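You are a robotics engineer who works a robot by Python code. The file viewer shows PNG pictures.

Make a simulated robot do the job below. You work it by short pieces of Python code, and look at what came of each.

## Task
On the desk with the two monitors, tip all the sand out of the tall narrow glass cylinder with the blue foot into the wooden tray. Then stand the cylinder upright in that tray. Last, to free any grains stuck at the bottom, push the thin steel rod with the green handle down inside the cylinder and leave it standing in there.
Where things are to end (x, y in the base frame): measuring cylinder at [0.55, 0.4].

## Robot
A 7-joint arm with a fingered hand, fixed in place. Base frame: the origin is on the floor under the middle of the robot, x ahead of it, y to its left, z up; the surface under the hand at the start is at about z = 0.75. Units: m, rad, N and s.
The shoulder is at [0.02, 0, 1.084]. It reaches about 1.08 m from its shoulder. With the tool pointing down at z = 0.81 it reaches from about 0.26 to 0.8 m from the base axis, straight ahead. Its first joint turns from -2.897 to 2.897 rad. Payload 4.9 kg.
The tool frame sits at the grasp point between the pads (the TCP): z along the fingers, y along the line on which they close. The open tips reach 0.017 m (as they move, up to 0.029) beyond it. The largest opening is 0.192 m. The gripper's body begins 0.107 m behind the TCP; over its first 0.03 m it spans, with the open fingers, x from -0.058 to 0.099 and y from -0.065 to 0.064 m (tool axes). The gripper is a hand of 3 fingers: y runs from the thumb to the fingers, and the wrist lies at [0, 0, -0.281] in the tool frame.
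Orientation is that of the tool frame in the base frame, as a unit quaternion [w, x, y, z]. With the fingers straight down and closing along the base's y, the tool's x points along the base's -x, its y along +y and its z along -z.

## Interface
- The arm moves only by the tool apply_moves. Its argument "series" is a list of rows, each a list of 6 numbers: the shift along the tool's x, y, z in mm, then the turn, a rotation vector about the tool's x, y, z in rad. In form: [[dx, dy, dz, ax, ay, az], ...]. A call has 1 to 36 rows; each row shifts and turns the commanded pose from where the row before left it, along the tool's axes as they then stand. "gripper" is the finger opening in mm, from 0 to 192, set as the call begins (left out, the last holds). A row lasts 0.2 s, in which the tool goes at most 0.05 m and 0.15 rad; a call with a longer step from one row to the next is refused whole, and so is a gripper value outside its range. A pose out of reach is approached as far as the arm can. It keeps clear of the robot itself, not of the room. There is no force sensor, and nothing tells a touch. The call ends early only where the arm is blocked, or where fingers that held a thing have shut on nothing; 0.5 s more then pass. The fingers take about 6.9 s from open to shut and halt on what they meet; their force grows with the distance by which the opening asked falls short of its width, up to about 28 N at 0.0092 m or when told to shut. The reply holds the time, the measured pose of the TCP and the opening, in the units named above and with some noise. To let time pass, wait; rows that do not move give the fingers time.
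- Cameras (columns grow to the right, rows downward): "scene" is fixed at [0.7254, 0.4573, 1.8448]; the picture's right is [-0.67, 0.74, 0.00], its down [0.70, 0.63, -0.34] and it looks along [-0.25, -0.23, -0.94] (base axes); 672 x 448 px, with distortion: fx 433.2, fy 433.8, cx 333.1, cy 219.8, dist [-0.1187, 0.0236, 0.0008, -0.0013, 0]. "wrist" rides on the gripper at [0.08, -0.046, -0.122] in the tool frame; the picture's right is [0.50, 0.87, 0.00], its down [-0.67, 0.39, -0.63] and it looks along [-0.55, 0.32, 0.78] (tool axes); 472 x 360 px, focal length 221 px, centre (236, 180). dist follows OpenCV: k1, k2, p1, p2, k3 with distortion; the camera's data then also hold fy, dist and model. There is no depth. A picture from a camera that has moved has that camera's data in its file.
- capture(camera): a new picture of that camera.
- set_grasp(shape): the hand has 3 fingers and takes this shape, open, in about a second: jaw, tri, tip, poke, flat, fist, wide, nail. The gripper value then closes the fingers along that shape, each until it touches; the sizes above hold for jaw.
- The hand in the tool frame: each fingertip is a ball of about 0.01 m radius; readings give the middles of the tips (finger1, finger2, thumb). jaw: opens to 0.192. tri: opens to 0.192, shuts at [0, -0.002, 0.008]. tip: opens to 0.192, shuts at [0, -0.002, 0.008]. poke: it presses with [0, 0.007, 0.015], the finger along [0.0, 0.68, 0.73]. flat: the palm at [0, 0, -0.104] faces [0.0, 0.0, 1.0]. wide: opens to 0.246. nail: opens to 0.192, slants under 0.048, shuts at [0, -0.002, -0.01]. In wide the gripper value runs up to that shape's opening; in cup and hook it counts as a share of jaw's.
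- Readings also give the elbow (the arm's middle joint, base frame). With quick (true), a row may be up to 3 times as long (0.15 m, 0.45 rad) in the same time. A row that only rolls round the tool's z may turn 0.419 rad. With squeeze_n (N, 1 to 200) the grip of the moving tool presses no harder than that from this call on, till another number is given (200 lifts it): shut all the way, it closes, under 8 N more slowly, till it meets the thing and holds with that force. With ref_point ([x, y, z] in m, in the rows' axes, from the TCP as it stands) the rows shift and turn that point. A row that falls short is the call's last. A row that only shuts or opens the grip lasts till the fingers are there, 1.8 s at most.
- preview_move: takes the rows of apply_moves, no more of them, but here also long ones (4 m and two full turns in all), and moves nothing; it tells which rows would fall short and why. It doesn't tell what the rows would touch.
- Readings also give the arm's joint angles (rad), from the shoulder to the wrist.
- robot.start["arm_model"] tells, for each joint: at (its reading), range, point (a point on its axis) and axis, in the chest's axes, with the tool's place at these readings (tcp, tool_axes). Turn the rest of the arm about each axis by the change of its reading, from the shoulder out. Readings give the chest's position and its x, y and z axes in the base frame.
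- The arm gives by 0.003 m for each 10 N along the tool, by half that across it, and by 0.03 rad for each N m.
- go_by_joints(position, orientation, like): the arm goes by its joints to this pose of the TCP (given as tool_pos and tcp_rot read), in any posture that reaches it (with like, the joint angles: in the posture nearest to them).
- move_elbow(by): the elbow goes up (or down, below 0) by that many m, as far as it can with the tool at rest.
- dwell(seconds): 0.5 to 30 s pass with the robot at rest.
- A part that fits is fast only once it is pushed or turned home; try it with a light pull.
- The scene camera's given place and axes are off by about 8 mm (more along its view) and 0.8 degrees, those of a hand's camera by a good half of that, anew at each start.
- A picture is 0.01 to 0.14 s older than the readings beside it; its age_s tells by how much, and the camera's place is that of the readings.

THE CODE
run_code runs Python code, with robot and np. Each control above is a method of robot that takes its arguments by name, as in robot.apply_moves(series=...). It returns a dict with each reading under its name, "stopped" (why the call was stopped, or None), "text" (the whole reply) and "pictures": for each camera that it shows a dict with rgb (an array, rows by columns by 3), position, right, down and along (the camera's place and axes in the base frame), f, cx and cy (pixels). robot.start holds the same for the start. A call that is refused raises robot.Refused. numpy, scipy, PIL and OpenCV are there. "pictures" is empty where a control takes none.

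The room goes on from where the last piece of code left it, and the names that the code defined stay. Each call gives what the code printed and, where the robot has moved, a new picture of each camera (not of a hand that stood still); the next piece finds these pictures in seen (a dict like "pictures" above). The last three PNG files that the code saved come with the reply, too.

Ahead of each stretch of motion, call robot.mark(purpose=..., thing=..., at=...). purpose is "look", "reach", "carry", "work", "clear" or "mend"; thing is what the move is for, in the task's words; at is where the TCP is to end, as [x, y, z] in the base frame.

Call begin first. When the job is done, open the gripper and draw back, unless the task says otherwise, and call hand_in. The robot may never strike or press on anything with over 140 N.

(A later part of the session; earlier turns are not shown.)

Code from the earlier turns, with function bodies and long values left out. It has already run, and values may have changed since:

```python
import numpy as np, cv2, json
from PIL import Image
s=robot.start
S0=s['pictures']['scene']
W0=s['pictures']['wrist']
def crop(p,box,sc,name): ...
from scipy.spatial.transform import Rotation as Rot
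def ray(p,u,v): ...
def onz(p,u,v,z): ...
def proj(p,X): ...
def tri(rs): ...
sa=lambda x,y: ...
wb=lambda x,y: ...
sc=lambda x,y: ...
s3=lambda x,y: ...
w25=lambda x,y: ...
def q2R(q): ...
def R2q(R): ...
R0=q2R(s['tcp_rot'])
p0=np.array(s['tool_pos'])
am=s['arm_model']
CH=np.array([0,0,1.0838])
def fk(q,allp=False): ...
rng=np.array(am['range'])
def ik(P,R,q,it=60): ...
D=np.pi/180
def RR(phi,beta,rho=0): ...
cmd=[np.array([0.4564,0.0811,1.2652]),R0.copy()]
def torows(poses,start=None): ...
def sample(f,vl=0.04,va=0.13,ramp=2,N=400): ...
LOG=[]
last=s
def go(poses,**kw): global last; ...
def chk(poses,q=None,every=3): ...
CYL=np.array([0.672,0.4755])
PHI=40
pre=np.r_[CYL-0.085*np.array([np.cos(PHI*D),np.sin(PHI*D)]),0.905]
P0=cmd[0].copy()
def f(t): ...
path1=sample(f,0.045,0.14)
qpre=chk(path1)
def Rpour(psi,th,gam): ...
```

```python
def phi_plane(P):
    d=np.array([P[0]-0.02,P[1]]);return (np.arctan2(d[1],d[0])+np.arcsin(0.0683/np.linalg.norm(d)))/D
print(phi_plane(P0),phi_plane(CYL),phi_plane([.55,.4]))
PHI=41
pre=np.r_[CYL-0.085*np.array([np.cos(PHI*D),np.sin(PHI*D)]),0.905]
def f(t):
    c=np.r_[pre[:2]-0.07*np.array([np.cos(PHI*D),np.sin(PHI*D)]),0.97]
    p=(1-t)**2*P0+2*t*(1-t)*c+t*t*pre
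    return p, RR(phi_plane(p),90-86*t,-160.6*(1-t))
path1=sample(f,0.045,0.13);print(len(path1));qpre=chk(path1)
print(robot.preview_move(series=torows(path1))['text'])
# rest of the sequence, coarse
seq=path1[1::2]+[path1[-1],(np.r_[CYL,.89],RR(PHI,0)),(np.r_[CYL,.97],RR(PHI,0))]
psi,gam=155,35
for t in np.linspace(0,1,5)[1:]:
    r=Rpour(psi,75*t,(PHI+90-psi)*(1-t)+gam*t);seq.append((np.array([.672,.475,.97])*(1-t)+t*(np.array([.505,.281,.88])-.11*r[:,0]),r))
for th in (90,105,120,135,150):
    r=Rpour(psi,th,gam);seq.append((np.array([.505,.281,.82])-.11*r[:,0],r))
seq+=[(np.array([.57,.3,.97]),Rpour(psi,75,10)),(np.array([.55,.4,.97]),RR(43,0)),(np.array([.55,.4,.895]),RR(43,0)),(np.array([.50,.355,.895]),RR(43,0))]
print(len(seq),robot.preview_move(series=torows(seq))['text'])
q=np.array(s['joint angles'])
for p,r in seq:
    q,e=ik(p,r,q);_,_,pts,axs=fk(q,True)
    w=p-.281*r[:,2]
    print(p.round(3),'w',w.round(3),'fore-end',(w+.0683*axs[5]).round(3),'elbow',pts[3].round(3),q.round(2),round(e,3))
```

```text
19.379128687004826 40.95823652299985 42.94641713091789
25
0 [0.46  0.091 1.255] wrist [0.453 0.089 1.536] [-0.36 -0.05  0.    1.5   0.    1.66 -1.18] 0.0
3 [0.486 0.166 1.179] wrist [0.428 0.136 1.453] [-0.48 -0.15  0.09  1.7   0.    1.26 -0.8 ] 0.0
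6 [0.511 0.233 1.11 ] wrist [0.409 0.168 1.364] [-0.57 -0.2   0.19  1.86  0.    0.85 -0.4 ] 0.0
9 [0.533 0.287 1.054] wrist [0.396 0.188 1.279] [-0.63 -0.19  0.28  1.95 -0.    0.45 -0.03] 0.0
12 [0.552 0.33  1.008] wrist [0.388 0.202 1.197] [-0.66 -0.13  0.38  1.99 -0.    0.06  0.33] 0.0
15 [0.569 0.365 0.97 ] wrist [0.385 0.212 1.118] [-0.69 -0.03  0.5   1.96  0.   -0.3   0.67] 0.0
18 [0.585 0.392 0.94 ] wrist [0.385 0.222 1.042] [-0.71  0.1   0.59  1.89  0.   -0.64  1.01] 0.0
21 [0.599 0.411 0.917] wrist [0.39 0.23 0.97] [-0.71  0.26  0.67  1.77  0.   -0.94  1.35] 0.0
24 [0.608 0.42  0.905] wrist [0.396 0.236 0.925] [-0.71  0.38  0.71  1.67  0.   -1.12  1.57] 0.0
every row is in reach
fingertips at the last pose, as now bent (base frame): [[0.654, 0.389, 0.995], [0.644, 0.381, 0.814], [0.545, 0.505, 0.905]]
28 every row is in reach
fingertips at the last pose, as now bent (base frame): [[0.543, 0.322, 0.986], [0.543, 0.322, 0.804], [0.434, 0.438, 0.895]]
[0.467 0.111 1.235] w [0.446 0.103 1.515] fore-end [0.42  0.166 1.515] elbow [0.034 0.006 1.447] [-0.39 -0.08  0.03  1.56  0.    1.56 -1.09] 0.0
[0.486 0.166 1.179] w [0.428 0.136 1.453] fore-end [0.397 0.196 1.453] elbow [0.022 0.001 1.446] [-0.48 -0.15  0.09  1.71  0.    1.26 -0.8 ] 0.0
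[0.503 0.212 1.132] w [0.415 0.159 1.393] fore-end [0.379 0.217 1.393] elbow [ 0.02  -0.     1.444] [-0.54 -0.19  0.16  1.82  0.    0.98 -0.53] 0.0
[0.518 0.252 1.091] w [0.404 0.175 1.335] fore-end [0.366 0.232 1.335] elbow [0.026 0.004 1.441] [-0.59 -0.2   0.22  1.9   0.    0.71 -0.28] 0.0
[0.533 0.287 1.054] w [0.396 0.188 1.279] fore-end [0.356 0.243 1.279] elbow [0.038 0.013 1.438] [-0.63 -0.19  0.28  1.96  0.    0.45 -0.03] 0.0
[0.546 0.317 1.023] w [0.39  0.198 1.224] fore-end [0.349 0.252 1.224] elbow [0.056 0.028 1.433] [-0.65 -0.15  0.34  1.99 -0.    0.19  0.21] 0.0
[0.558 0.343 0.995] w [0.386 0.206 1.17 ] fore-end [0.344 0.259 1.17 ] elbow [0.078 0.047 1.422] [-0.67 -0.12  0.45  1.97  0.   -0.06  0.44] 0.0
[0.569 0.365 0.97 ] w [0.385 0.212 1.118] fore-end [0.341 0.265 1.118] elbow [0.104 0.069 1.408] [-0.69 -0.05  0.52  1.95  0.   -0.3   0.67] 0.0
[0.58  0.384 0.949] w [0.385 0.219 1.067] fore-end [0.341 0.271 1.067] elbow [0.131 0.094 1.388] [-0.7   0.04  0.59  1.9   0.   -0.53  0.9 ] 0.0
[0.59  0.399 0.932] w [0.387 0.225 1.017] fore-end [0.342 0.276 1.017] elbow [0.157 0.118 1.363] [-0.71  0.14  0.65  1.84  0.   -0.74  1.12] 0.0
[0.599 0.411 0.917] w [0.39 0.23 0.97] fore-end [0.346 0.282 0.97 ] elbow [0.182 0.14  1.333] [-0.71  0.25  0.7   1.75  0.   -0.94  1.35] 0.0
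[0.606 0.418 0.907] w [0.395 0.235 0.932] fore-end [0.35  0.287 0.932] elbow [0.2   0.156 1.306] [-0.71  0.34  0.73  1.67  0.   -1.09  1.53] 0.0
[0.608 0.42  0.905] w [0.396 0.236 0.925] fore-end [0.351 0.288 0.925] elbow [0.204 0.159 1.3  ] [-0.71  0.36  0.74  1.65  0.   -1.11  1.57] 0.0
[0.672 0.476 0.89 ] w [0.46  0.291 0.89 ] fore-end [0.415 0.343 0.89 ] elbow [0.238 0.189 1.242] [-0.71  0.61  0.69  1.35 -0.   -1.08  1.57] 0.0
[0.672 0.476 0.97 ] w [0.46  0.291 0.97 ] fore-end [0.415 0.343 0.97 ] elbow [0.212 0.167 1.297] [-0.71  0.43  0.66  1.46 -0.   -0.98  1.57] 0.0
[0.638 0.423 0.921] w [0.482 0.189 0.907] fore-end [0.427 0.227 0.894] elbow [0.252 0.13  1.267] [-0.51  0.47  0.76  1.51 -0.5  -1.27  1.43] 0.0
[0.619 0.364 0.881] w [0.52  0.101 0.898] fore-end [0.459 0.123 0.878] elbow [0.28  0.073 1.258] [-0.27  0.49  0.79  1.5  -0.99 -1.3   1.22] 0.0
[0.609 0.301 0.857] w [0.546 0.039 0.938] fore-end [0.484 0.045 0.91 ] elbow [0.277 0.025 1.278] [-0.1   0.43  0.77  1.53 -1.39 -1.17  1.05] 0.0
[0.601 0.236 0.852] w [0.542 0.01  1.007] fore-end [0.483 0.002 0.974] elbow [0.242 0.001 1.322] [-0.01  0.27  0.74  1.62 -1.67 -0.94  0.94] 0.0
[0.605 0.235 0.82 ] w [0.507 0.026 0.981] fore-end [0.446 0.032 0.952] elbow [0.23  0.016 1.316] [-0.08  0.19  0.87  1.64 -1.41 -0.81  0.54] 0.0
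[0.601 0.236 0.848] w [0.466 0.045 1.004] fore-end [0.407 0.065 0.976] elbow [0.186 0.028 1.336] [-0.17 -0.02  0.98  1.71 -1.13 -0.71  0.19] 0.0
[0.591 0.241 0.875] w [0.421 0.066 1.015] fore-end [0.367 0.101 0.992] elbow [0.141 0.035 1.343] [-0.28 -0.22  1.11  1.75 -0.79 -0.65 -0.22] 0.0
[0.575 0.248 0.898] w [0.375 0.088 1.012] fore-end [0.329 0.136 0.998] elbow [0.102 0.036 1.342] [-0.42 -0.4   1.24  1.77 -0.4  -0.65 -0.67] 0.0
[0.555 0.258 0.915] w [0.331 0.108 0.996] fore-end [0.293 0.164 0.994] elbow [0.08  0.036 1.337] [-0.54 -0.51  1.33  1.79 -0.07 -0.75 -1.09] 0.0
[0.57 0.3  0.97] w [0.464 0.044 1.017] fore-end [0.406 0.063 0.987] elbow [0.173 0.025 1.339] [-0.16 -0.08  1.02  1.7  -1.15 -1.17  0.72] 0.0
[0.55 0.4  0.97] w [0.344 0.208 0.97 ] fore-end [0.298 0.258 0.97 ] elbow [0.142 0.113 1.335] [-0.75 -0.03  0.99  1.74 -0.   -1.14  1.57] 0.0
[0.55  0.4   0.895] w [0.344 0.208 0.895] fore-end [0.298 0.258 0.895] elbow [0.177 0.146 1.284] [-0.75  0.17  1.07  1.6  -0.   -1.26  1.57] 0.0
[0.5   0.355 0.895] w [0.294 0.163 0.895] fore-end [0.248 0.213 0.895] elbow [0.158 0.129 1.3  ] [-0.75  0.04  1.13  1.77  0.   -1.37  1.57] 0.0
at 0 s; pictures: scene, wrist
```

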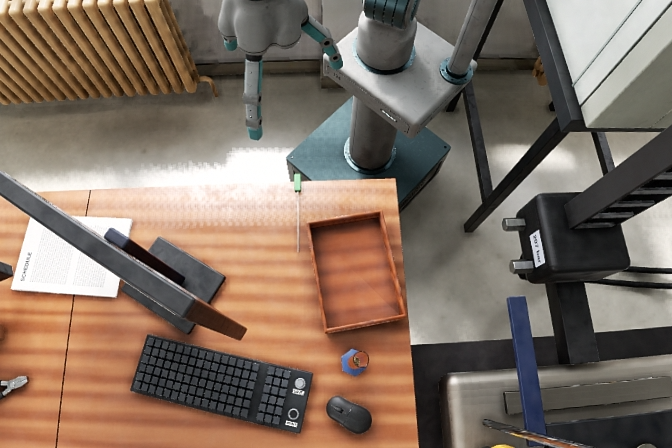

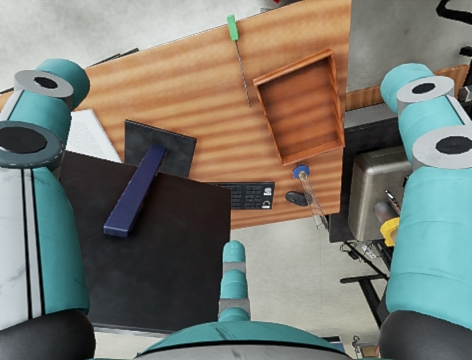

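```python
robot.mark(purpose="reach",thing="glass cylinder with the blue foot",at=[0.672,0.475,0.89])
r=go(path1,gripper=100)
print(r.keys(), r['pictures'].keys())
```

```text
t: 5.5
tool_pos: [0.6085, 0.4205, 0.9055]
tcp_rot: [-0.241, 0.685, 0.256, 0.638]
grip_width: 0.0997
shape: jaw
fingertips: [[0.0523, 0.0295, 0.0086], [-0.0526, 0.03, 0.0079], [-0.0006, -0.0599, 0.0081]]
joint angles: [-0.712, 0.318, 0.815, 1.606, -0.007, -1.1, 1.578]
elbow: [0.1983, 0.1538, 1.2985]
joints allow a turn about the tool's z of: [1.396, -4.538]
chest position: [-0.0001, -0.0004, 1.0838]
chest axes: [[1.0, 0.0, -0.0001], [0.0, 1.0, -0.0001], [0.0001, 0.0001, 1.0]]
stopped None pos err [0.0007 0.0008 0.0005] rot err [0.0027 0.0022 0.0038]
dict_keys(['stopped', 'text', 't', 'tool_pos', 'tcp_rot', 'grip_width', 'shape', 'fingertips', 'joint angles', 'elbow', "joints allow a turn about the tool's z of", 'chest position', 'chest axes', 'pictures']) dict_keys([])
at 6 s; pictures: scene, wrist
```

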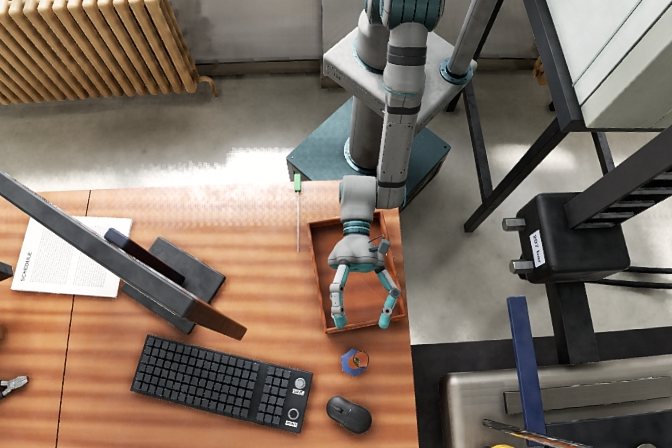

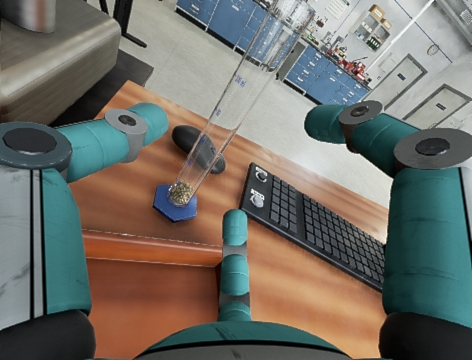

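```python
def snap(n=6):
    out={}
    for c in ('scene','wrist'):
        rs=[robot.capture(camera=c) for _ in range(n)]
        ps=[x['pictures'][c] for x in rs]
        p=dict(ps[0]);p['rgb']=np.mean([x['rgb'] for x in ps],0).round().astype(np.uint8)
        for k in ('position','right','down','along'): p[k]=np.mean([x[k] for x in ps],0)
        if 'tool_pos' in rs[0]:
            p['P']=np.mean([x['tool_pos'] for x in rs],0);p['R']=Rot.from_matrix([q2R(x['tcp_rot']) for x in rs]).mean().as_matrix()
            p['tips']=np.mean([x['fingertips'] for x in rs],0)
        out[c]=p
    print(rs[-1]['text'][:200])
    return out['scene'],out['wrist']
S1,W1=snap(4)
print({k:v for k,v in W1.items() if k!='rgb'})
def show(p,box,sc,name,pts=None,lines=None):
    im=np.array(Image.fromarray(p['rgb']).crop(box).resize((int((box[2]-box[0])*sc),int((box[3]-box[1])*sc)),Image.BICUBIC))
    T=lambda X:((proj(p,X)+.5-np.array(box[:2]))*sc).round().astype(int)
    if pts is not None:
        for u in T(np.array(pts)): cv2.drawMarker(im,tuple(map(int,u)),(255,0,0),cv2.MARKER_CROSS,12,1)
    for L in lines or []: cv2.polylines(im,[T(np.array(L)).astype(np.int32)],False,(255,255,0),1)
    Image.fromarray(im).save(name)
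tipsW=np.array(r['tool_pos'])+np.array(r['fingertips'])@q2R(r['tcp_rot']).T
show(S1,(300,220,420,390),6,'a.png',tipsW)
show(W1,(130,0,340,250),4,'b.png',[[.672,.4755,z] for z in np.arange(.75,1.03,.025)])
show(W1,(80,160,260,320),6,'c.png')
```

```text
taken
{'position': array([0.4913, 0.3784, 0.9945]), 'right': array([ 0.5966, -0.6312,  0.4956]), 'down': array([-0.2544, -0.7345, -0.6291]), 'along': array([ 0.7611,  0.2493, -0.5987]), 'f': 220.8, 'cx': 236.0, 'cy': 180.0, 'age_s': 0.075}
at 6 s; pictures: a.png, b.png, c.png
```

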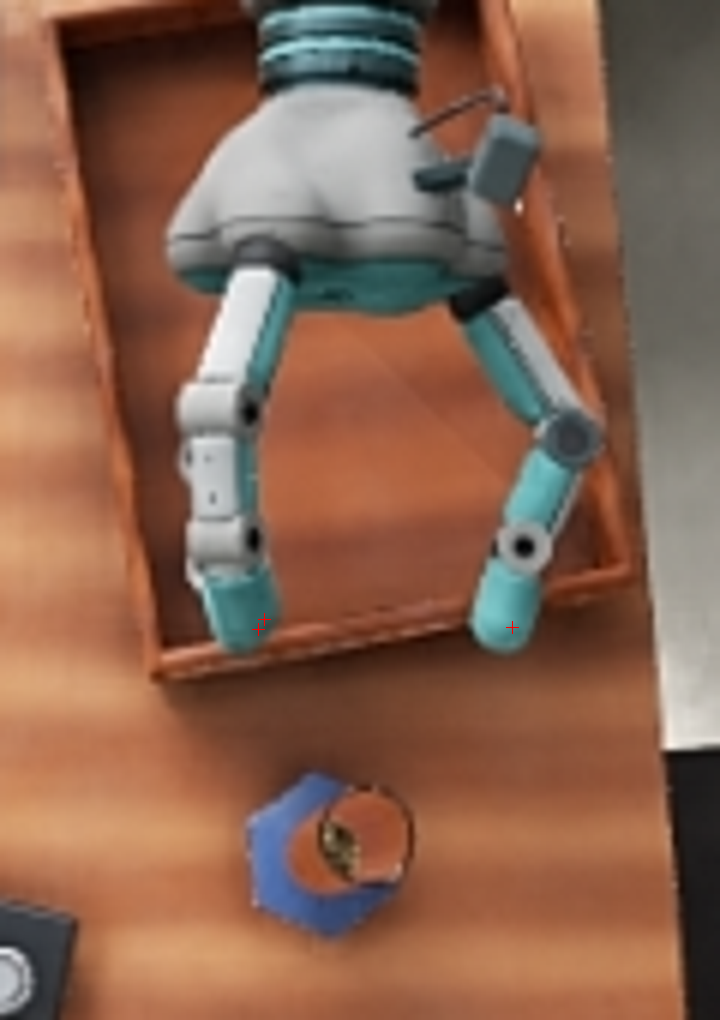

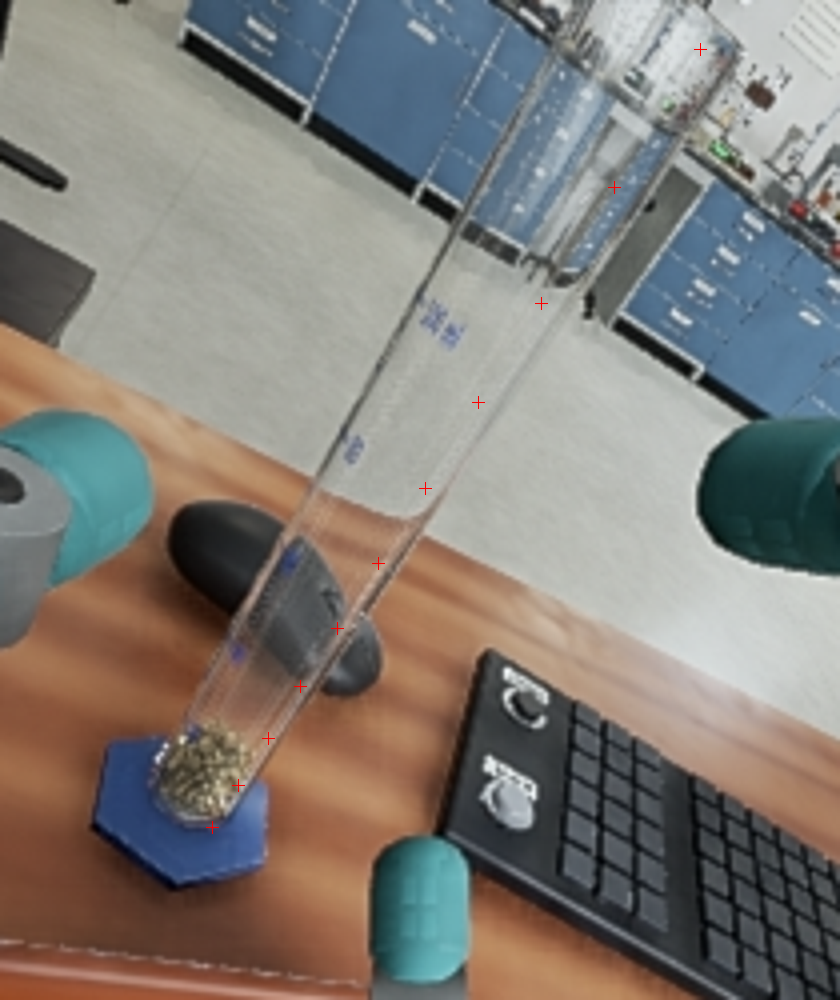

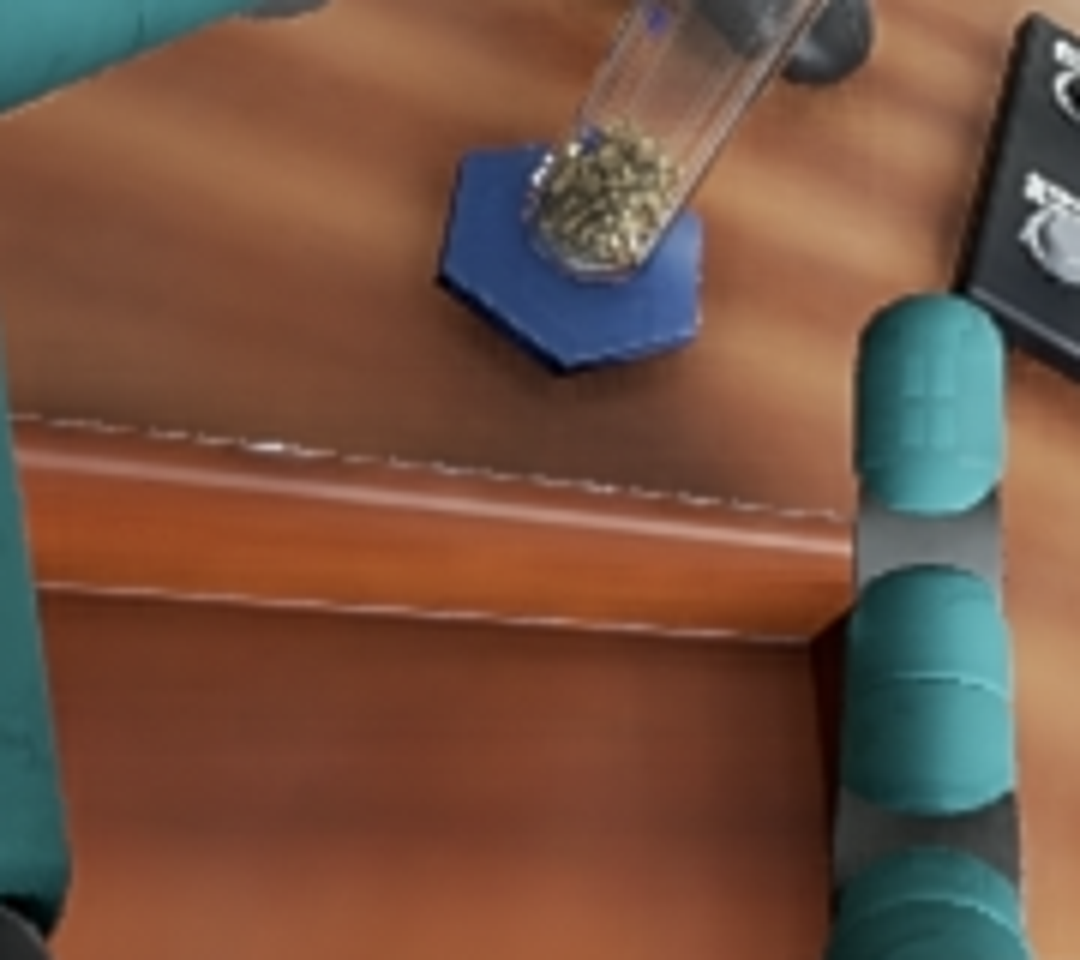

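```python
def tiles(items,name,h=12,sc=12,cols=4):
    # items: (label,pic,u,v); each tile is centred on (u,v), ticks every 2 px
    ts=[]
    for lab,p,u,v in items:
        n=2*h*sc
        M=np.array([[1/sc,0,u-h],[0,1/sc,v-h]])
        im=cv2.warpAffine(p['rgb'],M,(n,n),flags=cv2.INTER_CUBIC|cv2.WARP_INVERSE_MAP)
        for k in range(-h,h+1,2):
            cv2.circle(im,(n//2+k*sc,n//2),1,(255,0,0) if k else (0,255,0),-1);cv2.circle(im,(n//2,n//2+k*sc),1 if k else 2,(255,0,0) if k else (0,255,0),-1)
        cv2.putText(im,f"{lab} {u:.1f},{v:.1f}",(3,14),0,.45,(255,255,0),1);im[0]=0;im[:,0]=0
        ts.append(im)
    while len(ts)%cols: ts.append(np.zeros_like(ts[0]))
    Image.fromarray(np.vstack([np.hstack(ts[i:i+cols]) for i in range(0,len(ts),cols)])).save(name)
wc=lambda x,y:(80+x/6-.5,160+y/6-.5)
w4=lambda x,y:(130+x/4-.5,y/4-.5)
s6=lambda x,y:(300+x/6-.5,220+y/6-.5)
PIC={'S':S0,'W0':W0,'W1':W1}
OBS={'btn':{'S':sa(160,932),'W0':wb(338,938),'W1':w4(513,805)},
'btn2':{'S':sa(133,1057),'W0':wb(331,1018),'W1':w4(528,700)},
'kb':{'S':sa(212,892),'W0':wb(374,913),'W1':w4(446,830)},
'kb2':{'S':sa(162,1132),'W0':wb(358,1046),'W1':w4(489,648)},
'hexA':{'S':sc(380,255),'W1':wc(441,272)},
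'hexB':{'S':sc(222,380),'W1':wc(566,367)},
'hexC':{'S':sc(245,575),'W1':wc(698,335)},
'deskfar':{'W0':wb(698,1063),'W1':(128,80)},
'tray1':{'S':sa(193,292),'W0':wb(269,425)},
'tray2':{'S':sa(487,243),'W0':wb(668,260)},
'tray3':{'S':sa(583,662),'W0':wb(722,735)},
'tray4':{'S':sa(263,733),'W0':wb(415,828)},
'rodtip':{'S':sa(154,408),'W0':wb(252,537)},
'base1':{'S':s3(677,440),'W0':w25(491,346)},
'monbot':{'S':s3(741,594),'W0':w25(578,473)},
'floor4':{'W0':wb(412,790),'W1':wc(810,640)},
}
it=[(k+' '+c,PIC[c],*uv) for k,o in OBS.items() for c,uv in o.items()]
tiles(it[:12],'a.png',cols=3);tiles(it[12:24],'b.png');tiles(it[24:],'c.png')
```

```text
at 6 s; pictures: a.png, b.png, c.png
```

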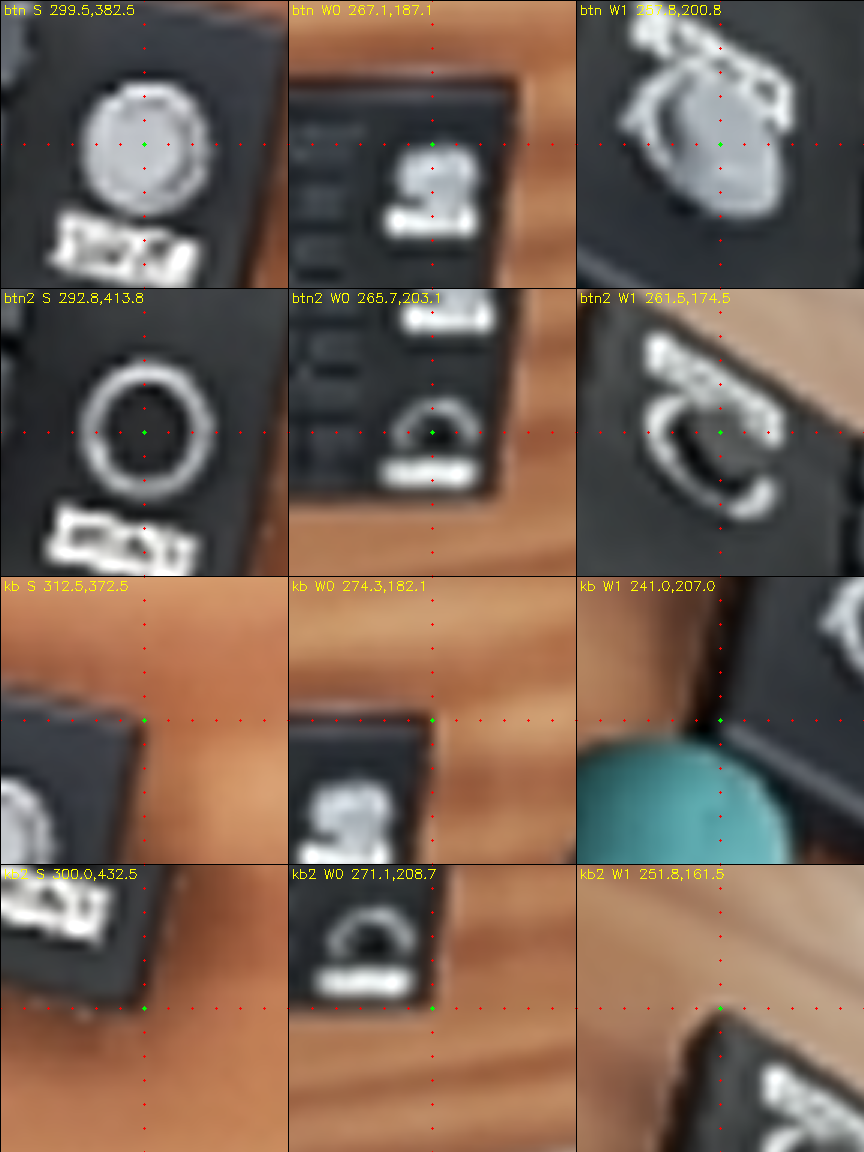

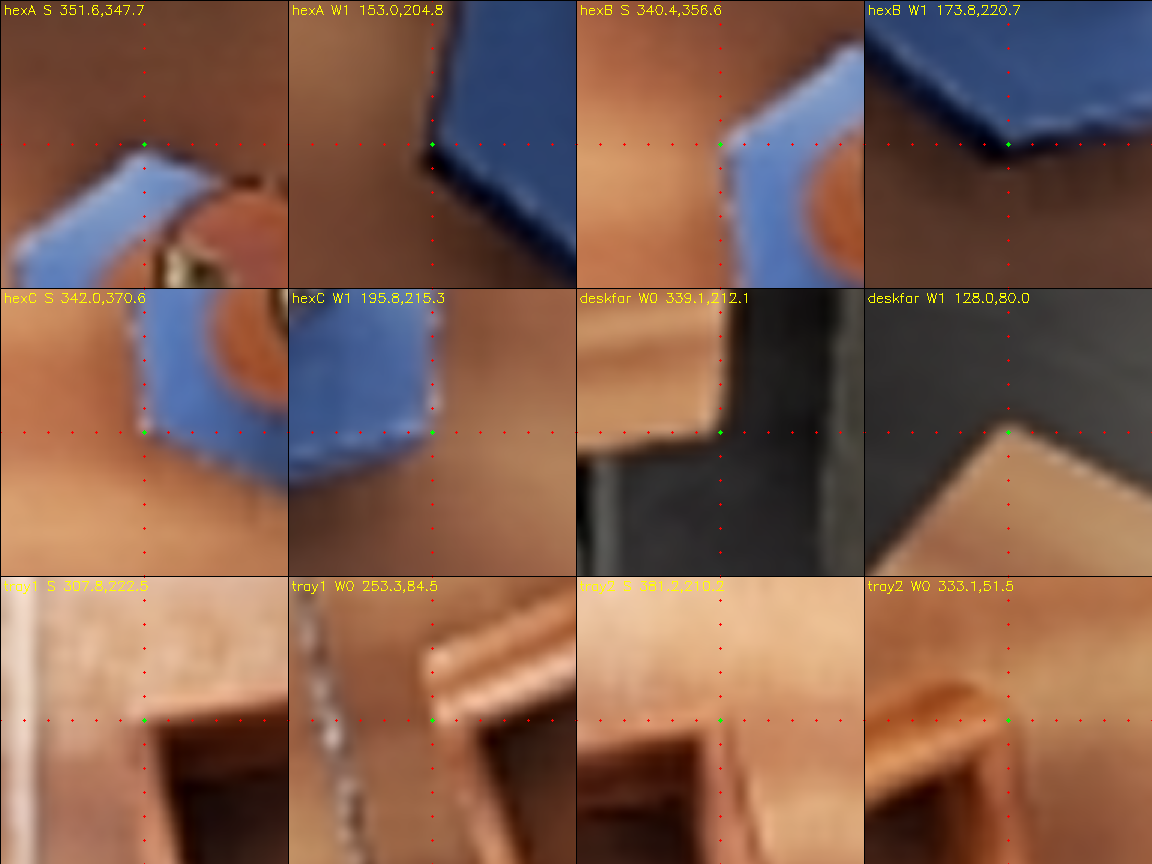

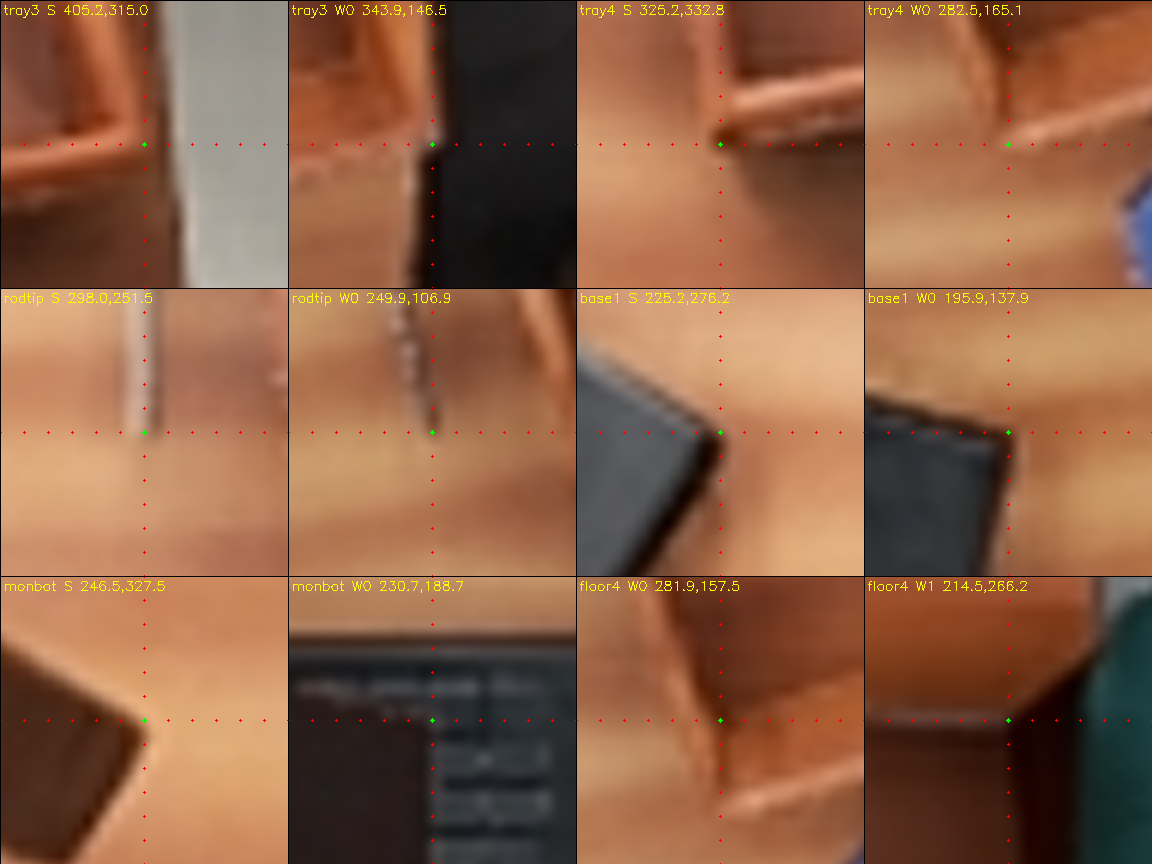

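```python
from scipy.optimize import least_squares
OBS.update({'btn':{'S':(299.6,382.8),'W0':(267.5,190.0),'W1':(256.5,201.0)},
'btn2':{'S':(293.0,413.6),'W0':(266,203),'W1':(260.7,176.2)},
'lab2':{'S':(291,423.5),'W0':(265.5,206.4),'W1':(261,171)},
'kb':{'S':(312.5,372.3),'W0':(274.3,183),'W1':(241,208)},
'kb2':{'S':(299.8,432.6),'W0':(271.1,208.7),'W1':(251.5,161.4)},
'deskfar':{'W0':(339.1,212.6),'W1':(128,79.2)},
'tray1':{'S':(306.7,221.3),'W0':(253.3,84.3)},'tray2':{'S':(381.8,208.7),'W0':(333.5,51)},
'tray3':{'S':(405.6,315),'W0':(344.2,146.5)},'tray4':{'S':(324.5,331),'W0':(282,165.8)},
'base1':{'S':(224,275.7),'W0':(195.6,139)},'monbot':{'S':(247,328),'W0':(230.7,188.7)},'floor4':{'W0':(281.3,158),'W1':(214.5,266.2)}})
def corr(c,x):
    p=dict(PIC[c]);d=x[:6] if c[0]=='S' else x[6:12]
    A=np.stack([p['right'],p['down'],p['along']],1)
    p['position']=p['position']+A@d[:3];B=A@Rot.from_rotvec(d[3:]).as_matrix()
    p['right'],p['down'],p['along']=B.T;p['cx']=p['cx']-.5;p['cy']=p['cy']-.5
    return p
def tipsof(P,R,w):
    Rr=w/2+.01
    return P+np.array([[.866*Rr,Rr/2,.008],[-.866*Rr,Rr/2,.008],[0,-Rr,.008]])@R.T
T0=tipsof(P0,R0,.192);R1=q2R(LOG[0]['tcp_rot']);P1=np.array([0.6083,0.4202,0.9053]);T1=tipsof(P1,R1,.0998)
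PIC['S1']=S1
KN=[('S',T0[0],(335.5,63.3),2),('S',T0[1],(254.8,134.5),2),('S1',T1[0],s6(243,618),1),('S1',T1[2],s6(503,621),1),('W1',T1[1],(234.6,220.5),2),('W0',T0[1],(233.8,251),2)]
EDG=[('W1',w4(*u)) for u in [(580,5),(415,298),(287,535),(187,715),(735,72),(581,292),(441,502),(255,782)]]
def BA(verbose=True):
    names=list(OBS)
    X0=[tri([ray(PIC[c],*uv) for c,uv in OBS[n].items()])[0] for n in names]
    def res(x):
        C={c:corr(c,x) for c in PIC}
        e=[x[:3]/[.005,.005,.01],x[3:6]/.008,x[6:9]/[.003,.003,.005],x[9:12]/.005]
        cx,cy,cz,cr=x[12:16];X=dict(zip(names,x[16:].reshape(-1,3)))
        for n in names:
            for c,uv in OBS[n].items(): e.append((proj(C[c],X[n])[0]-uv)/.5)
        for c,T,uv,sg in KN: e.append((proj(C[c],T)[0]-uv)/sg)
        for c,uv in EDG:
            o,d=ray(C[c],*uv);nn=np.array([-d[1],d[0]]);nn/=np.linalg.norm(nn)
            e.append([(abs(nn@(np.array([cx,cy])-o[:2]))-cr)/.0006])
        e.append((proj(C['S'],[cx,cy,cz])[0]-sc(505,412))/.5)
        e.append((proj(C['W0'],[cx,cy,cz])[0]-(285+455/12-.5,155+878/12-.5))/1)
        e.append(((X['hexA']+X['hexC']-X['hexB'])[:2]-[cx,cy])/.002)
        for g in (['hexA','hexB','hexC'],['tray1','tray2','tray3','tray4'],['kb','kb2','btn','btn2','lab2']):
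            z=np.array([X[k][2] for k in g]);e.append((z-z.mean())/.001)
        return np.concatenate(e)
    o=least_squares(res,np.r_[np.zeros(12),.67,.48,1.0,.015,np.ravel(X0)],loss='soft_l1',x_scale=.01)
    sd=np.sqrt(np.diag(np.linalg.inv(o.jac.T@o.jac)))
    if verbose:
        print('cost',o.cost,len(o.fun),'scene',o.x[:6],'wrist',o.x[6:12],sd[6:12]);print('cyl',o.x[12:16],sd[12:16])
        for i,n in enumerate(names): print(n,o.x[16+3*i:19+3*i],sd[18+3*i].round(4),{c:(proj(corr(c,o.x),o.x[16+3*i:19+3*i])[0]-uv).round(1).tolist() for c,uv in OBS[n].items()})
        for c,T,uv,sg in KN: print(c,(proj(corr(c,o.x),T)[0]-uv).round(1))
    return o.x,dict(zip(names,o.x[16:].reshape(-1,3)))
XC,PT=BA()
tiles([(c,PIC[c],*proj(corr(c,XC),T)[0]) for c,T in [('S',T0[0]),('S',T0[1]),('S1',T1[0]),('S1',T1[2])]],'a.png')
tiles([(c,PIC[c],*proj(corr(c,XC),T)[0]) for c,TT in [('W0',T0),('W1',T1)] for T in TT],'b.png',h=34,sc=5,cols=3)
```

```text
cost 103.27955062799785 128 scene [-0.0017  0.0013  0.0085 -0.0011  0.0042 -0.0126] wrist [ 0.0002  0.0002  0.0004  0.003   0.009  -0.0066] [0.0015 0.0017 0.0027 0.0028 0.0025 0.0037]
cyl [0.6676 0.4812 1.0066 0.0145] [0.0016 0.0015 0.0035 0.0003]
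btn [0.7886 0.4206 0.7689] 0.0025 {'S': [0.0, 0.4], 'W0': [-0.1, -0.4], 'W1': [-0.1, 0.2]}
btn2 [0.8484 0.4567 0.7693] 0.0026 {'S': [-0.1, 0.3], 'W0': [-0.0, -0.0], 'W1': [-0.3, 0.6]}
kb [0.7498 0.4249 0.7675] 0.0026 {'S': [-0.1, -0.4], 'W0': [0.2, -0.0], 'W1': [0.1, -0.3]}
kb2 [0.8668 0.4961 0.7673] 0.0025 {'S': [0.0, -0.3], 'W0': [0.1, 0.2], 'W1': [0.2, -0.3]}
hexA [0.6417 0.4875 0.7367] 0.0048 {'S': [10.1, 8.5], 'W1': [-0.0, 7.5]}
hexB [0.6635 0.4643 0.7343] 0.004 {'S': [8.4, -0.2], 'W1': [1.4, -0.2]}
hexC [0.696  0.4579 0.7354] 0.0044 {'S': [-4.1, -5.9], 'W1': [-0.5, -0.4]}
deskfar [0.7535 0.7705 0.7496] 0.0067 {'W0': [-0.1, -0.0], 'W1': [-0.0, -0.0]}
tray1 [0.495  0.1625 0.7983] 0.0031 {'S': [-0.6, -0.0], 'W0': [0.6, -0.0]}
tray2 [0.3385 0.2816 0.7984] 0.0032 {'S': [-0.2, 0.2], 'W0': [0.2, -0.1]}
tray3 [0.5052 0.5003 0.7986] 0.0031 {'S': [0.0, 0.2], 'W0': [-0.1, -0.3]}
tray4 [0.6619 0.383  0.7981] 0.0031 {'S': [0.2, -0.2], 'W0': [-0.2, 0.4]}
rodtip [0.5601 0.1944 0.7621] 0.004 {'S': [0.1, -0.0], 'W0': [-0.2, 0.0]}
base1 [0.7335 0.1019 0.7639] 0.004 {'S': [0.2, 0.0], 'W0': [-0.3, 0.1]}
monbot [0.7785 0.2584 0.8667] 0.0031 {'S': [-0.1, -0.0], 'W0': [0.1, -0.0]}
floor4 [0.6538 0.3824 0.76  ] 0.0041 {'W0': [0.0, -0.1], 'W1': [0.0, -0.0]}
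lab2 [0.8666 0.4678 0.7681] 0.0024 {'S': [-0.0, -0.1], 'W0': [0.0, 0.1], 'W1': [-0.0, -0.0]}
S [-0.7  0.3]
S [-0.6 -0.8]
S1 [ 0.6 -0.8]
S1 [-0.9  0.7]
W1 [-2.5  1.2]
W0 [-1.3 -1.5]
at 6 s; pictures: a.png, b.png
```

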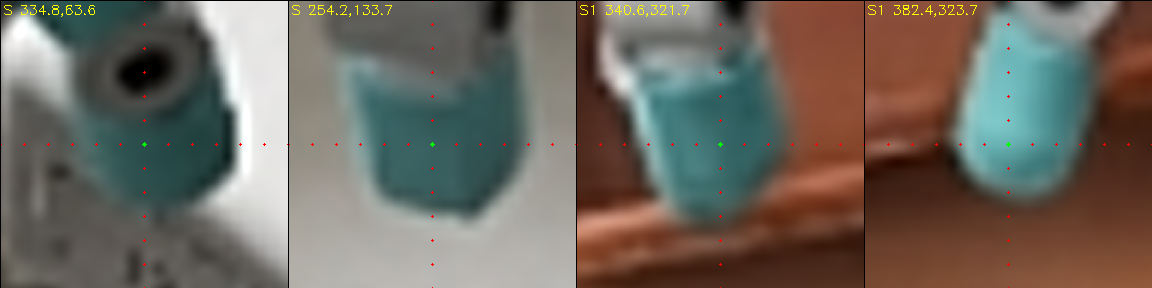

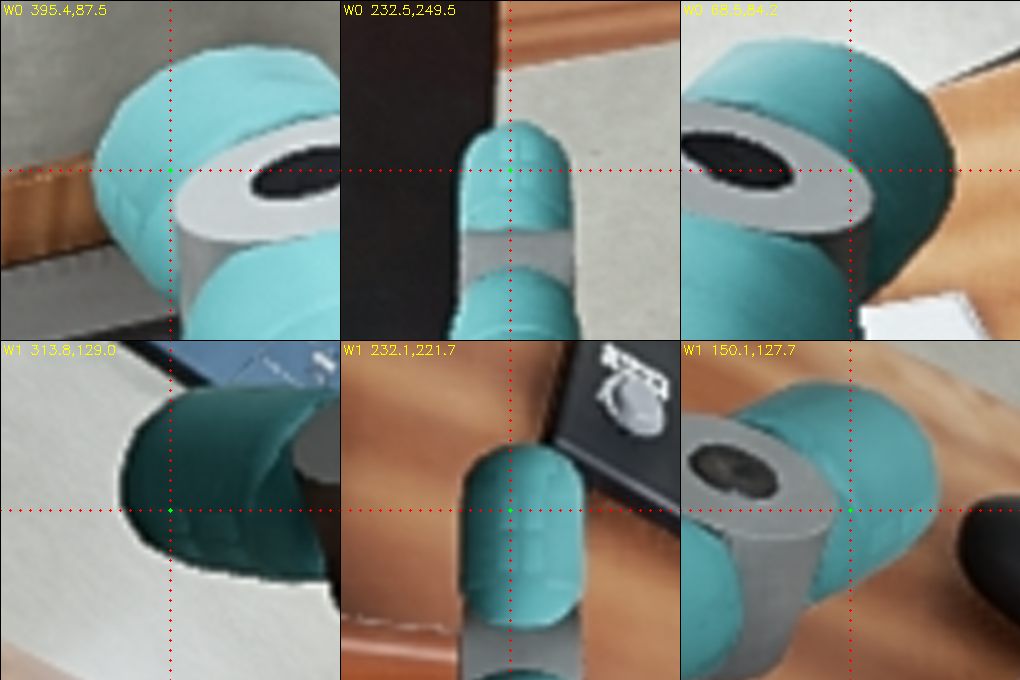

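```python
OBS['hexA']['W1']=wc(567,364);OBS['hexB']['W1']=wc(699,333);OBS['hexC']['W1']=wc(702,214)
SYM=[('W0',T0,234.7,4.3),('W1',T1,235.5,2.1)]
KN[4]=('W1',T1[1],(234.6,220.5),np.array([.7,3]));KN[5]=('W0',T0[1],(233.8,251),np.array([.7,3]))
EXTRA=[]
def BA(verbose=True):
    names=list(OBS)
    X0=[tri([ray(PIC[c],*uv) for c,uv in OBS[n].items()])[0] for n in names]
    def res(x):
        C={c:corr(c,x) for c in PIC}
        e=[x[:3]/[.005,.005,.01],x[3:6]/.008,x[6:9]/[.003,.003,.005],x[9:12]/.005]
        cx,cy,cz,cr=x[12:16];X=dict(zip(names,x[16:].reshape(-1,3)))
        for n in names:
            for c,uv in OBS[n].items(): e.append((proj(C[c],X[n])[0]-uv)/.5)
        for c,T,uv,sg in KN: e.append((proj(C[c],T)[0]-uv)/sg)
        for c,T,mu,dv in SYM:
            u=proj(C[c],T);e.append([((u[0,0]+u[2,0])/2-mu)/1,(u[0,1]-u[2,1]-dv)/1])
        for c,uv in EDG:
            o,d=ray(C[c],*uv);nn=np.array([-d[1],d[0]]);nn/=np.linalg.norm(nn)
            e.append([(abs(nn@(np.array([cx,cy])-o[:2]))-cr)/.0008])
        e.append((proj(C['S'],[cx,cy,cz])[0]-sc(505,412))/.5)
        e.append((proj(C['W0'],[cx,cy,cz])[0]-(285+455/12-.5,155+878/12-.5))/1)
        e.append(((X['hexA']+X['hexC']-X['hexB'])[:2]-[cx,cy])/.002)
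        for g in (['hexA','hexB','hexC'],['tray1','tray2','tray3','tray4'],['kb','kb2','btn','btn2','lab2']):
            z=np.array([X[k][2] for k in g]);e.append((z-z.mean())/.001)
        for fn in EXTRA: e.append(fn(C,X,x))
        return np.concatenate(e)
    o=least_squares(res,np.r_[np.zeros(12),.67,.48,1.0,.015,np.ravel(X0)],loss='soft_l1',x_scale=.01)
    sd=np.sqrt(np.diag(np.linalg.inv(o.jac.T@o.jac)))
    if verbose:
        print('cost',o.cost,len(o.fun),'scene',o.x[:6],'wrist',o.x[6:12],sd[6:12]);print('cyl',o.x[12:16],sd[12:16])
        for i,n in enumerate(names): print(n,o.x[16+3*i:19+3*i],sd[18+3*i].round(4),{c:(proj(corr(c,o.x),o.x[16+3*i:19+3*i])[0]-uv).round(1).tolist() for c,uv in OBS[n].items()})
        for c,T,uv,sg in KN: print(c,(proj(corr(c,o.x),T)[0]-uv).round(1))
    return o.x,dict(zip(names,o.x[16:].reshape(-1,3)))
XC,PT=BA()
```

```text
cost 16.843148298452178 132 scene [-0.0002 -0.0003  0.007  -0.0036  0.0024 -0.0142] wrist [-0.0018  0.0009  0.0008  0.004   0.0112 -0.0081] [0.0006 0.0018 0.0027 0.0029 0.0017 0.0024]
cyl [0.6675 0.4824 1.0051 0.0145] [0.0016 0.0013 0.0034 0.0004]
btn [0.79   0.4216 0.7666] 0.0022 {'S': [-0.1, 0.3], 'W0': [-0.1, -0.3], 'W1': [-0.2, 0.1]}
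btn2 [0.85   0.458  0.7671] 0.0024 {'S': [-0.1, 0.3], 'W0': [-0.1, 0.1], 'W1': [-0.4, 0.5]}
kb [0.7509 0.4259 0.7651] 0.0023 {'S': [-0.2, -0.5], 'W0': [0.3, -0.0], 'W1': [0.1, -0.4]}
kb2 [0.8684 0.4976 0.7651] 0.0023 {'S': [-0.0, -0.3], 'W0': [0.1, 0.3], 'W1': [0.1, -0.3]}
hexA [0.6457 0.4575 0.7575] 0.0027 {'S': [0.3, 0.2], 'W1': [0.1, 0.2]}
hexB [0.6789 0.4511 0.7568] 0.0027 {'S': [0.3, -0.2], 'W1': [0.2, -0.1]}
hexC [0.7005 0.477  0.7575] 0.0026 {'S': [0.6, 0.2], 'W1': [0.2, 0.4]}
deskfar [0.7534 0.7718 0.7478] 0.0066 {'W0': [-0.1, -0.0], 'W1': [-0.0, -0.0]}
tray1 [0.496  0.1622 0.7958] 0.0029 {'S': [-0.7, -0.0], 'W0': [0.7, -0.0]}
tray2 [0.3386 0.2814 0.7959] 0.003 {'S': [-0.3, 0.1], 'W0': [0.2, -0.1]}
tray3 [0.5053 0.5012 0.7962] 0.0029 {'S': [-0.0, 0.2], 'W0': [-0.0, -0.4]}
tray4 [0.6629 0.3838 0.7957] 0.0029 {'S': [0.1, -0.2], 'W0': [-0.1, 0.4]}
rodtip [0.5612 0.1943 0.7596] 0.0038 {'S': [0.1, -0.0], 'W0': [-0.1, 0.0]}
base1 [0.7354 0.1018 0.7615] 0.0038 {'S': [0.2, 0.0], 'W0': [-0.3, 0.1]}
monbot [0.7799 0.2589 0.8648] 0.003 {'S': [-0.1, -0.0], 'W0': [0.2, -0.0]}
floor4 [0.6546 0.3831 0.757 ] 0.0036 {'W0': [0.0, -0.2], 'W1': [0.0, -0.1]}
lab2 [0.8683 0.4691 0.7658] 0.0022 {'S': [-0.1, -0.2], 'W0': [-0.0, 0.2], 'W1': [-0.1, -0.1]}
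S [-0.6  0.4]
S [-0.4 -0.8]
S1 [ 0.5 -1.3]
S1 [-1.1  0.3]
W1 [-0.7  0.8]
W0 [ 0.1 -1.8]
at 6 s; pictures: none, as the robot has not moved
```

```python
from scipy.spatial.transform import Slerp
def line(P,R,start=None):
    Pa,Ra=[x.copy() for x in (start or cmd)];rv=Rot.from_matrix(Ra.T@R).as_rotvec()
    return lambda t:(Pa+(np.array(P)-Pa)*t,Ra@Rot.from_rotvec(rv*t).as_matrix())
CYL=XC[12:14].copy();RG=RR(41,0)
PG=np.r_[CYL,0.895]-RG@np.array([0,-0.0082,0.005])
r=go(sample(line(PG,RG),0.02,0.1),gripper=80)
S2,W2=snap(3);PIC['S2']=S2;PIC['W2']=W2
T2=tipsof(PG,RG,.08)
circ=lambda c,rad,z:[[c[0]+rad*np.cos(a),c[1]+rad*np.sin(a),z] for a in np.linspace(0,2*np.pi,30)]
show(corr('S2',XC),(320,310,400,390),11,'a.png',T2,[circ(CYL,.0145,1.005)])
show(corr('W2',XC),(100,0,400,320),3,'b.png',T2,[circ(CYL,.0145,z) for z in (.76,.8,.85,.895,.93,.96)])
```

```text
t: 7.3
tool_pos: [0.6703, 0.4744, 0.8938]
tcp_rot: [-0.249, 0.663, 0.247, 0.661]
grip_width: 0.0799
shape: jaw
fingertips: [[0.0425, 0.0244, 0.0084], [-0.0434, 0.0245, 0.0067], [0.0006, -0.0494, 0.0083]]
joint angles: [-0.712, 0.564, 0.75, 1.323, -0.009, -1.065, 1.578]
elbow: [0.2337, 0.1841, 1.2437]
joints allow a turn about the tool's z of: [1.396, -4.538]
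chest position: [-0.0001, -0.0004, 1.0838]
chest axes: [[1.0, 0.0, -0.0001], [0.0, 1.0, -0.0001], [0.0001, 0.0001, 1.0]]
stopped None pos err [ 0.0012  0.0015 -0.0012] rot err [0.0017 0.0036 0.0013]
taken
at 7 s; pictures: scene, wrist, a.png, b.png
```

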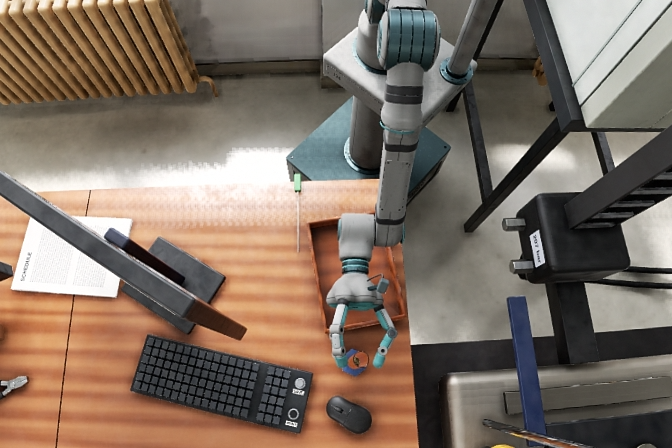

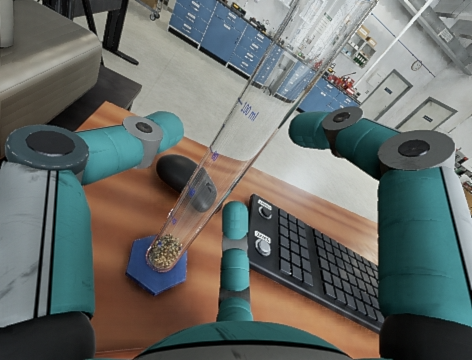

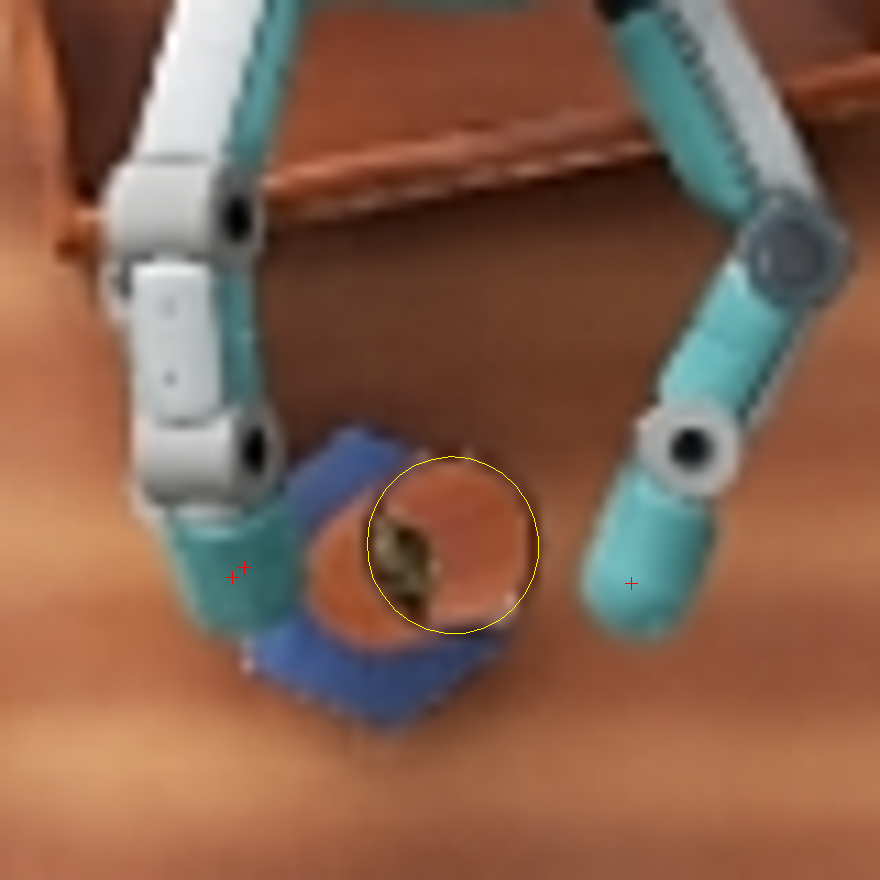

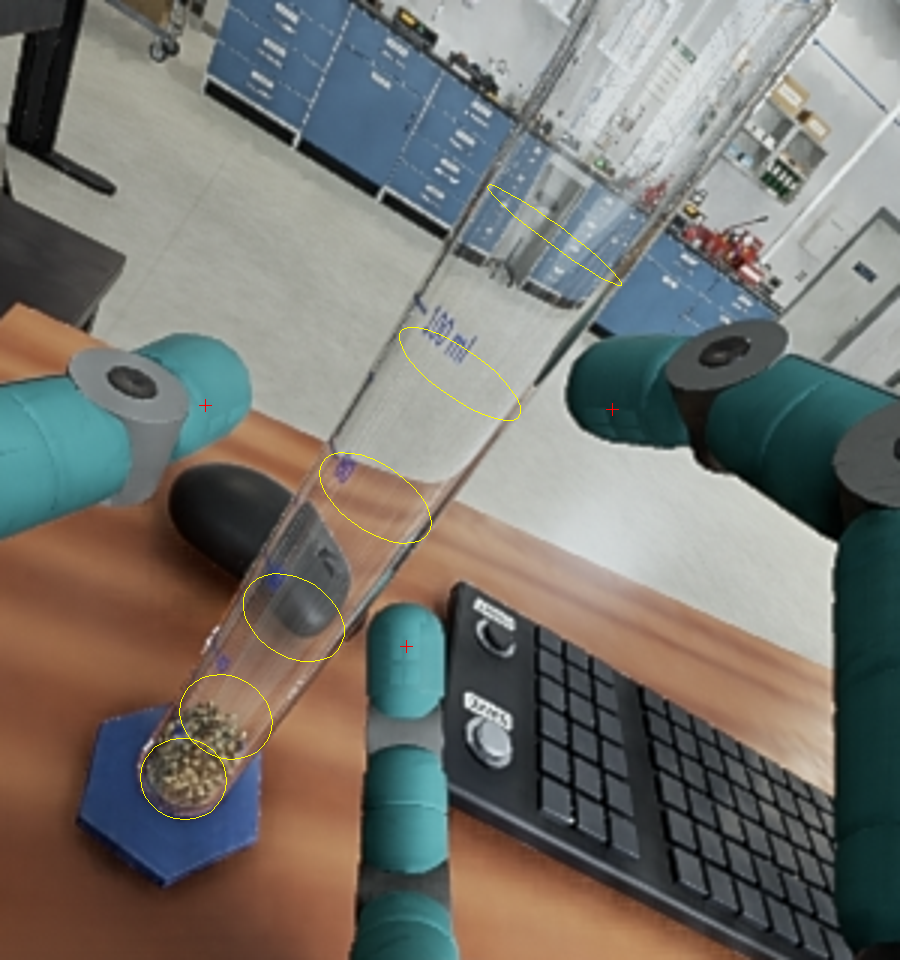

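```python
hold=lambda n=1:[(cmd[0].copy(),cmd[1].copy()) for _ in range(n)]
r=go(hold(1),gripper=0,squeeze_n=16)
S3,W3=snap(3);PIC['S3']=S3;PIC['W3']=W3
T3=PG+np.array(r['fingertips'])@RG.T
show(corr('S3',XC),(320,310,400,390),11,'a.png',T3,[circ(CYL,.0145,1.005)])
show(corr('W3',XC),(100,0,400,320),3,'b.png',T3,[circ(CYL,.0145,z) for z in (.76,.8,.85,.895,.93,.96)])
```

```text
t: 11.3
tool_pos: [0.6712, 0.4739, 0.8955]
tcp_rot: [-0.249, 0.662, 0.249, 0.661]
grip_width: 0.0327
shape: jaw
fingertips: [[0.0014, 0.0099, 0.0064], [-0.0149, 0.0109, 0.0009], [0.0, -0.0304, 0.007]]
joint angles: [-0.712, 0.562, 0.75, 1.325, -0.01, -1.065, 1.576]
elbow: [0.2323, 0.182, 1.2447]
joints allow a turn about the tool's z of: [1.396, -4.538]
chest position: [-0.0002, -0.0004, 1.0838]
chest axes: [[1.0, 0.0, 0.0], [0.0, 1.0, -0.0001], [0.0, 0.0001, 1.0]]
stopped None pos err [0.0021 0.001  0.0005] rot err [-0.0005  0.0013  0.0044]
taken
at 11 s; pictures: scene, wrist, a.png, b.png
```

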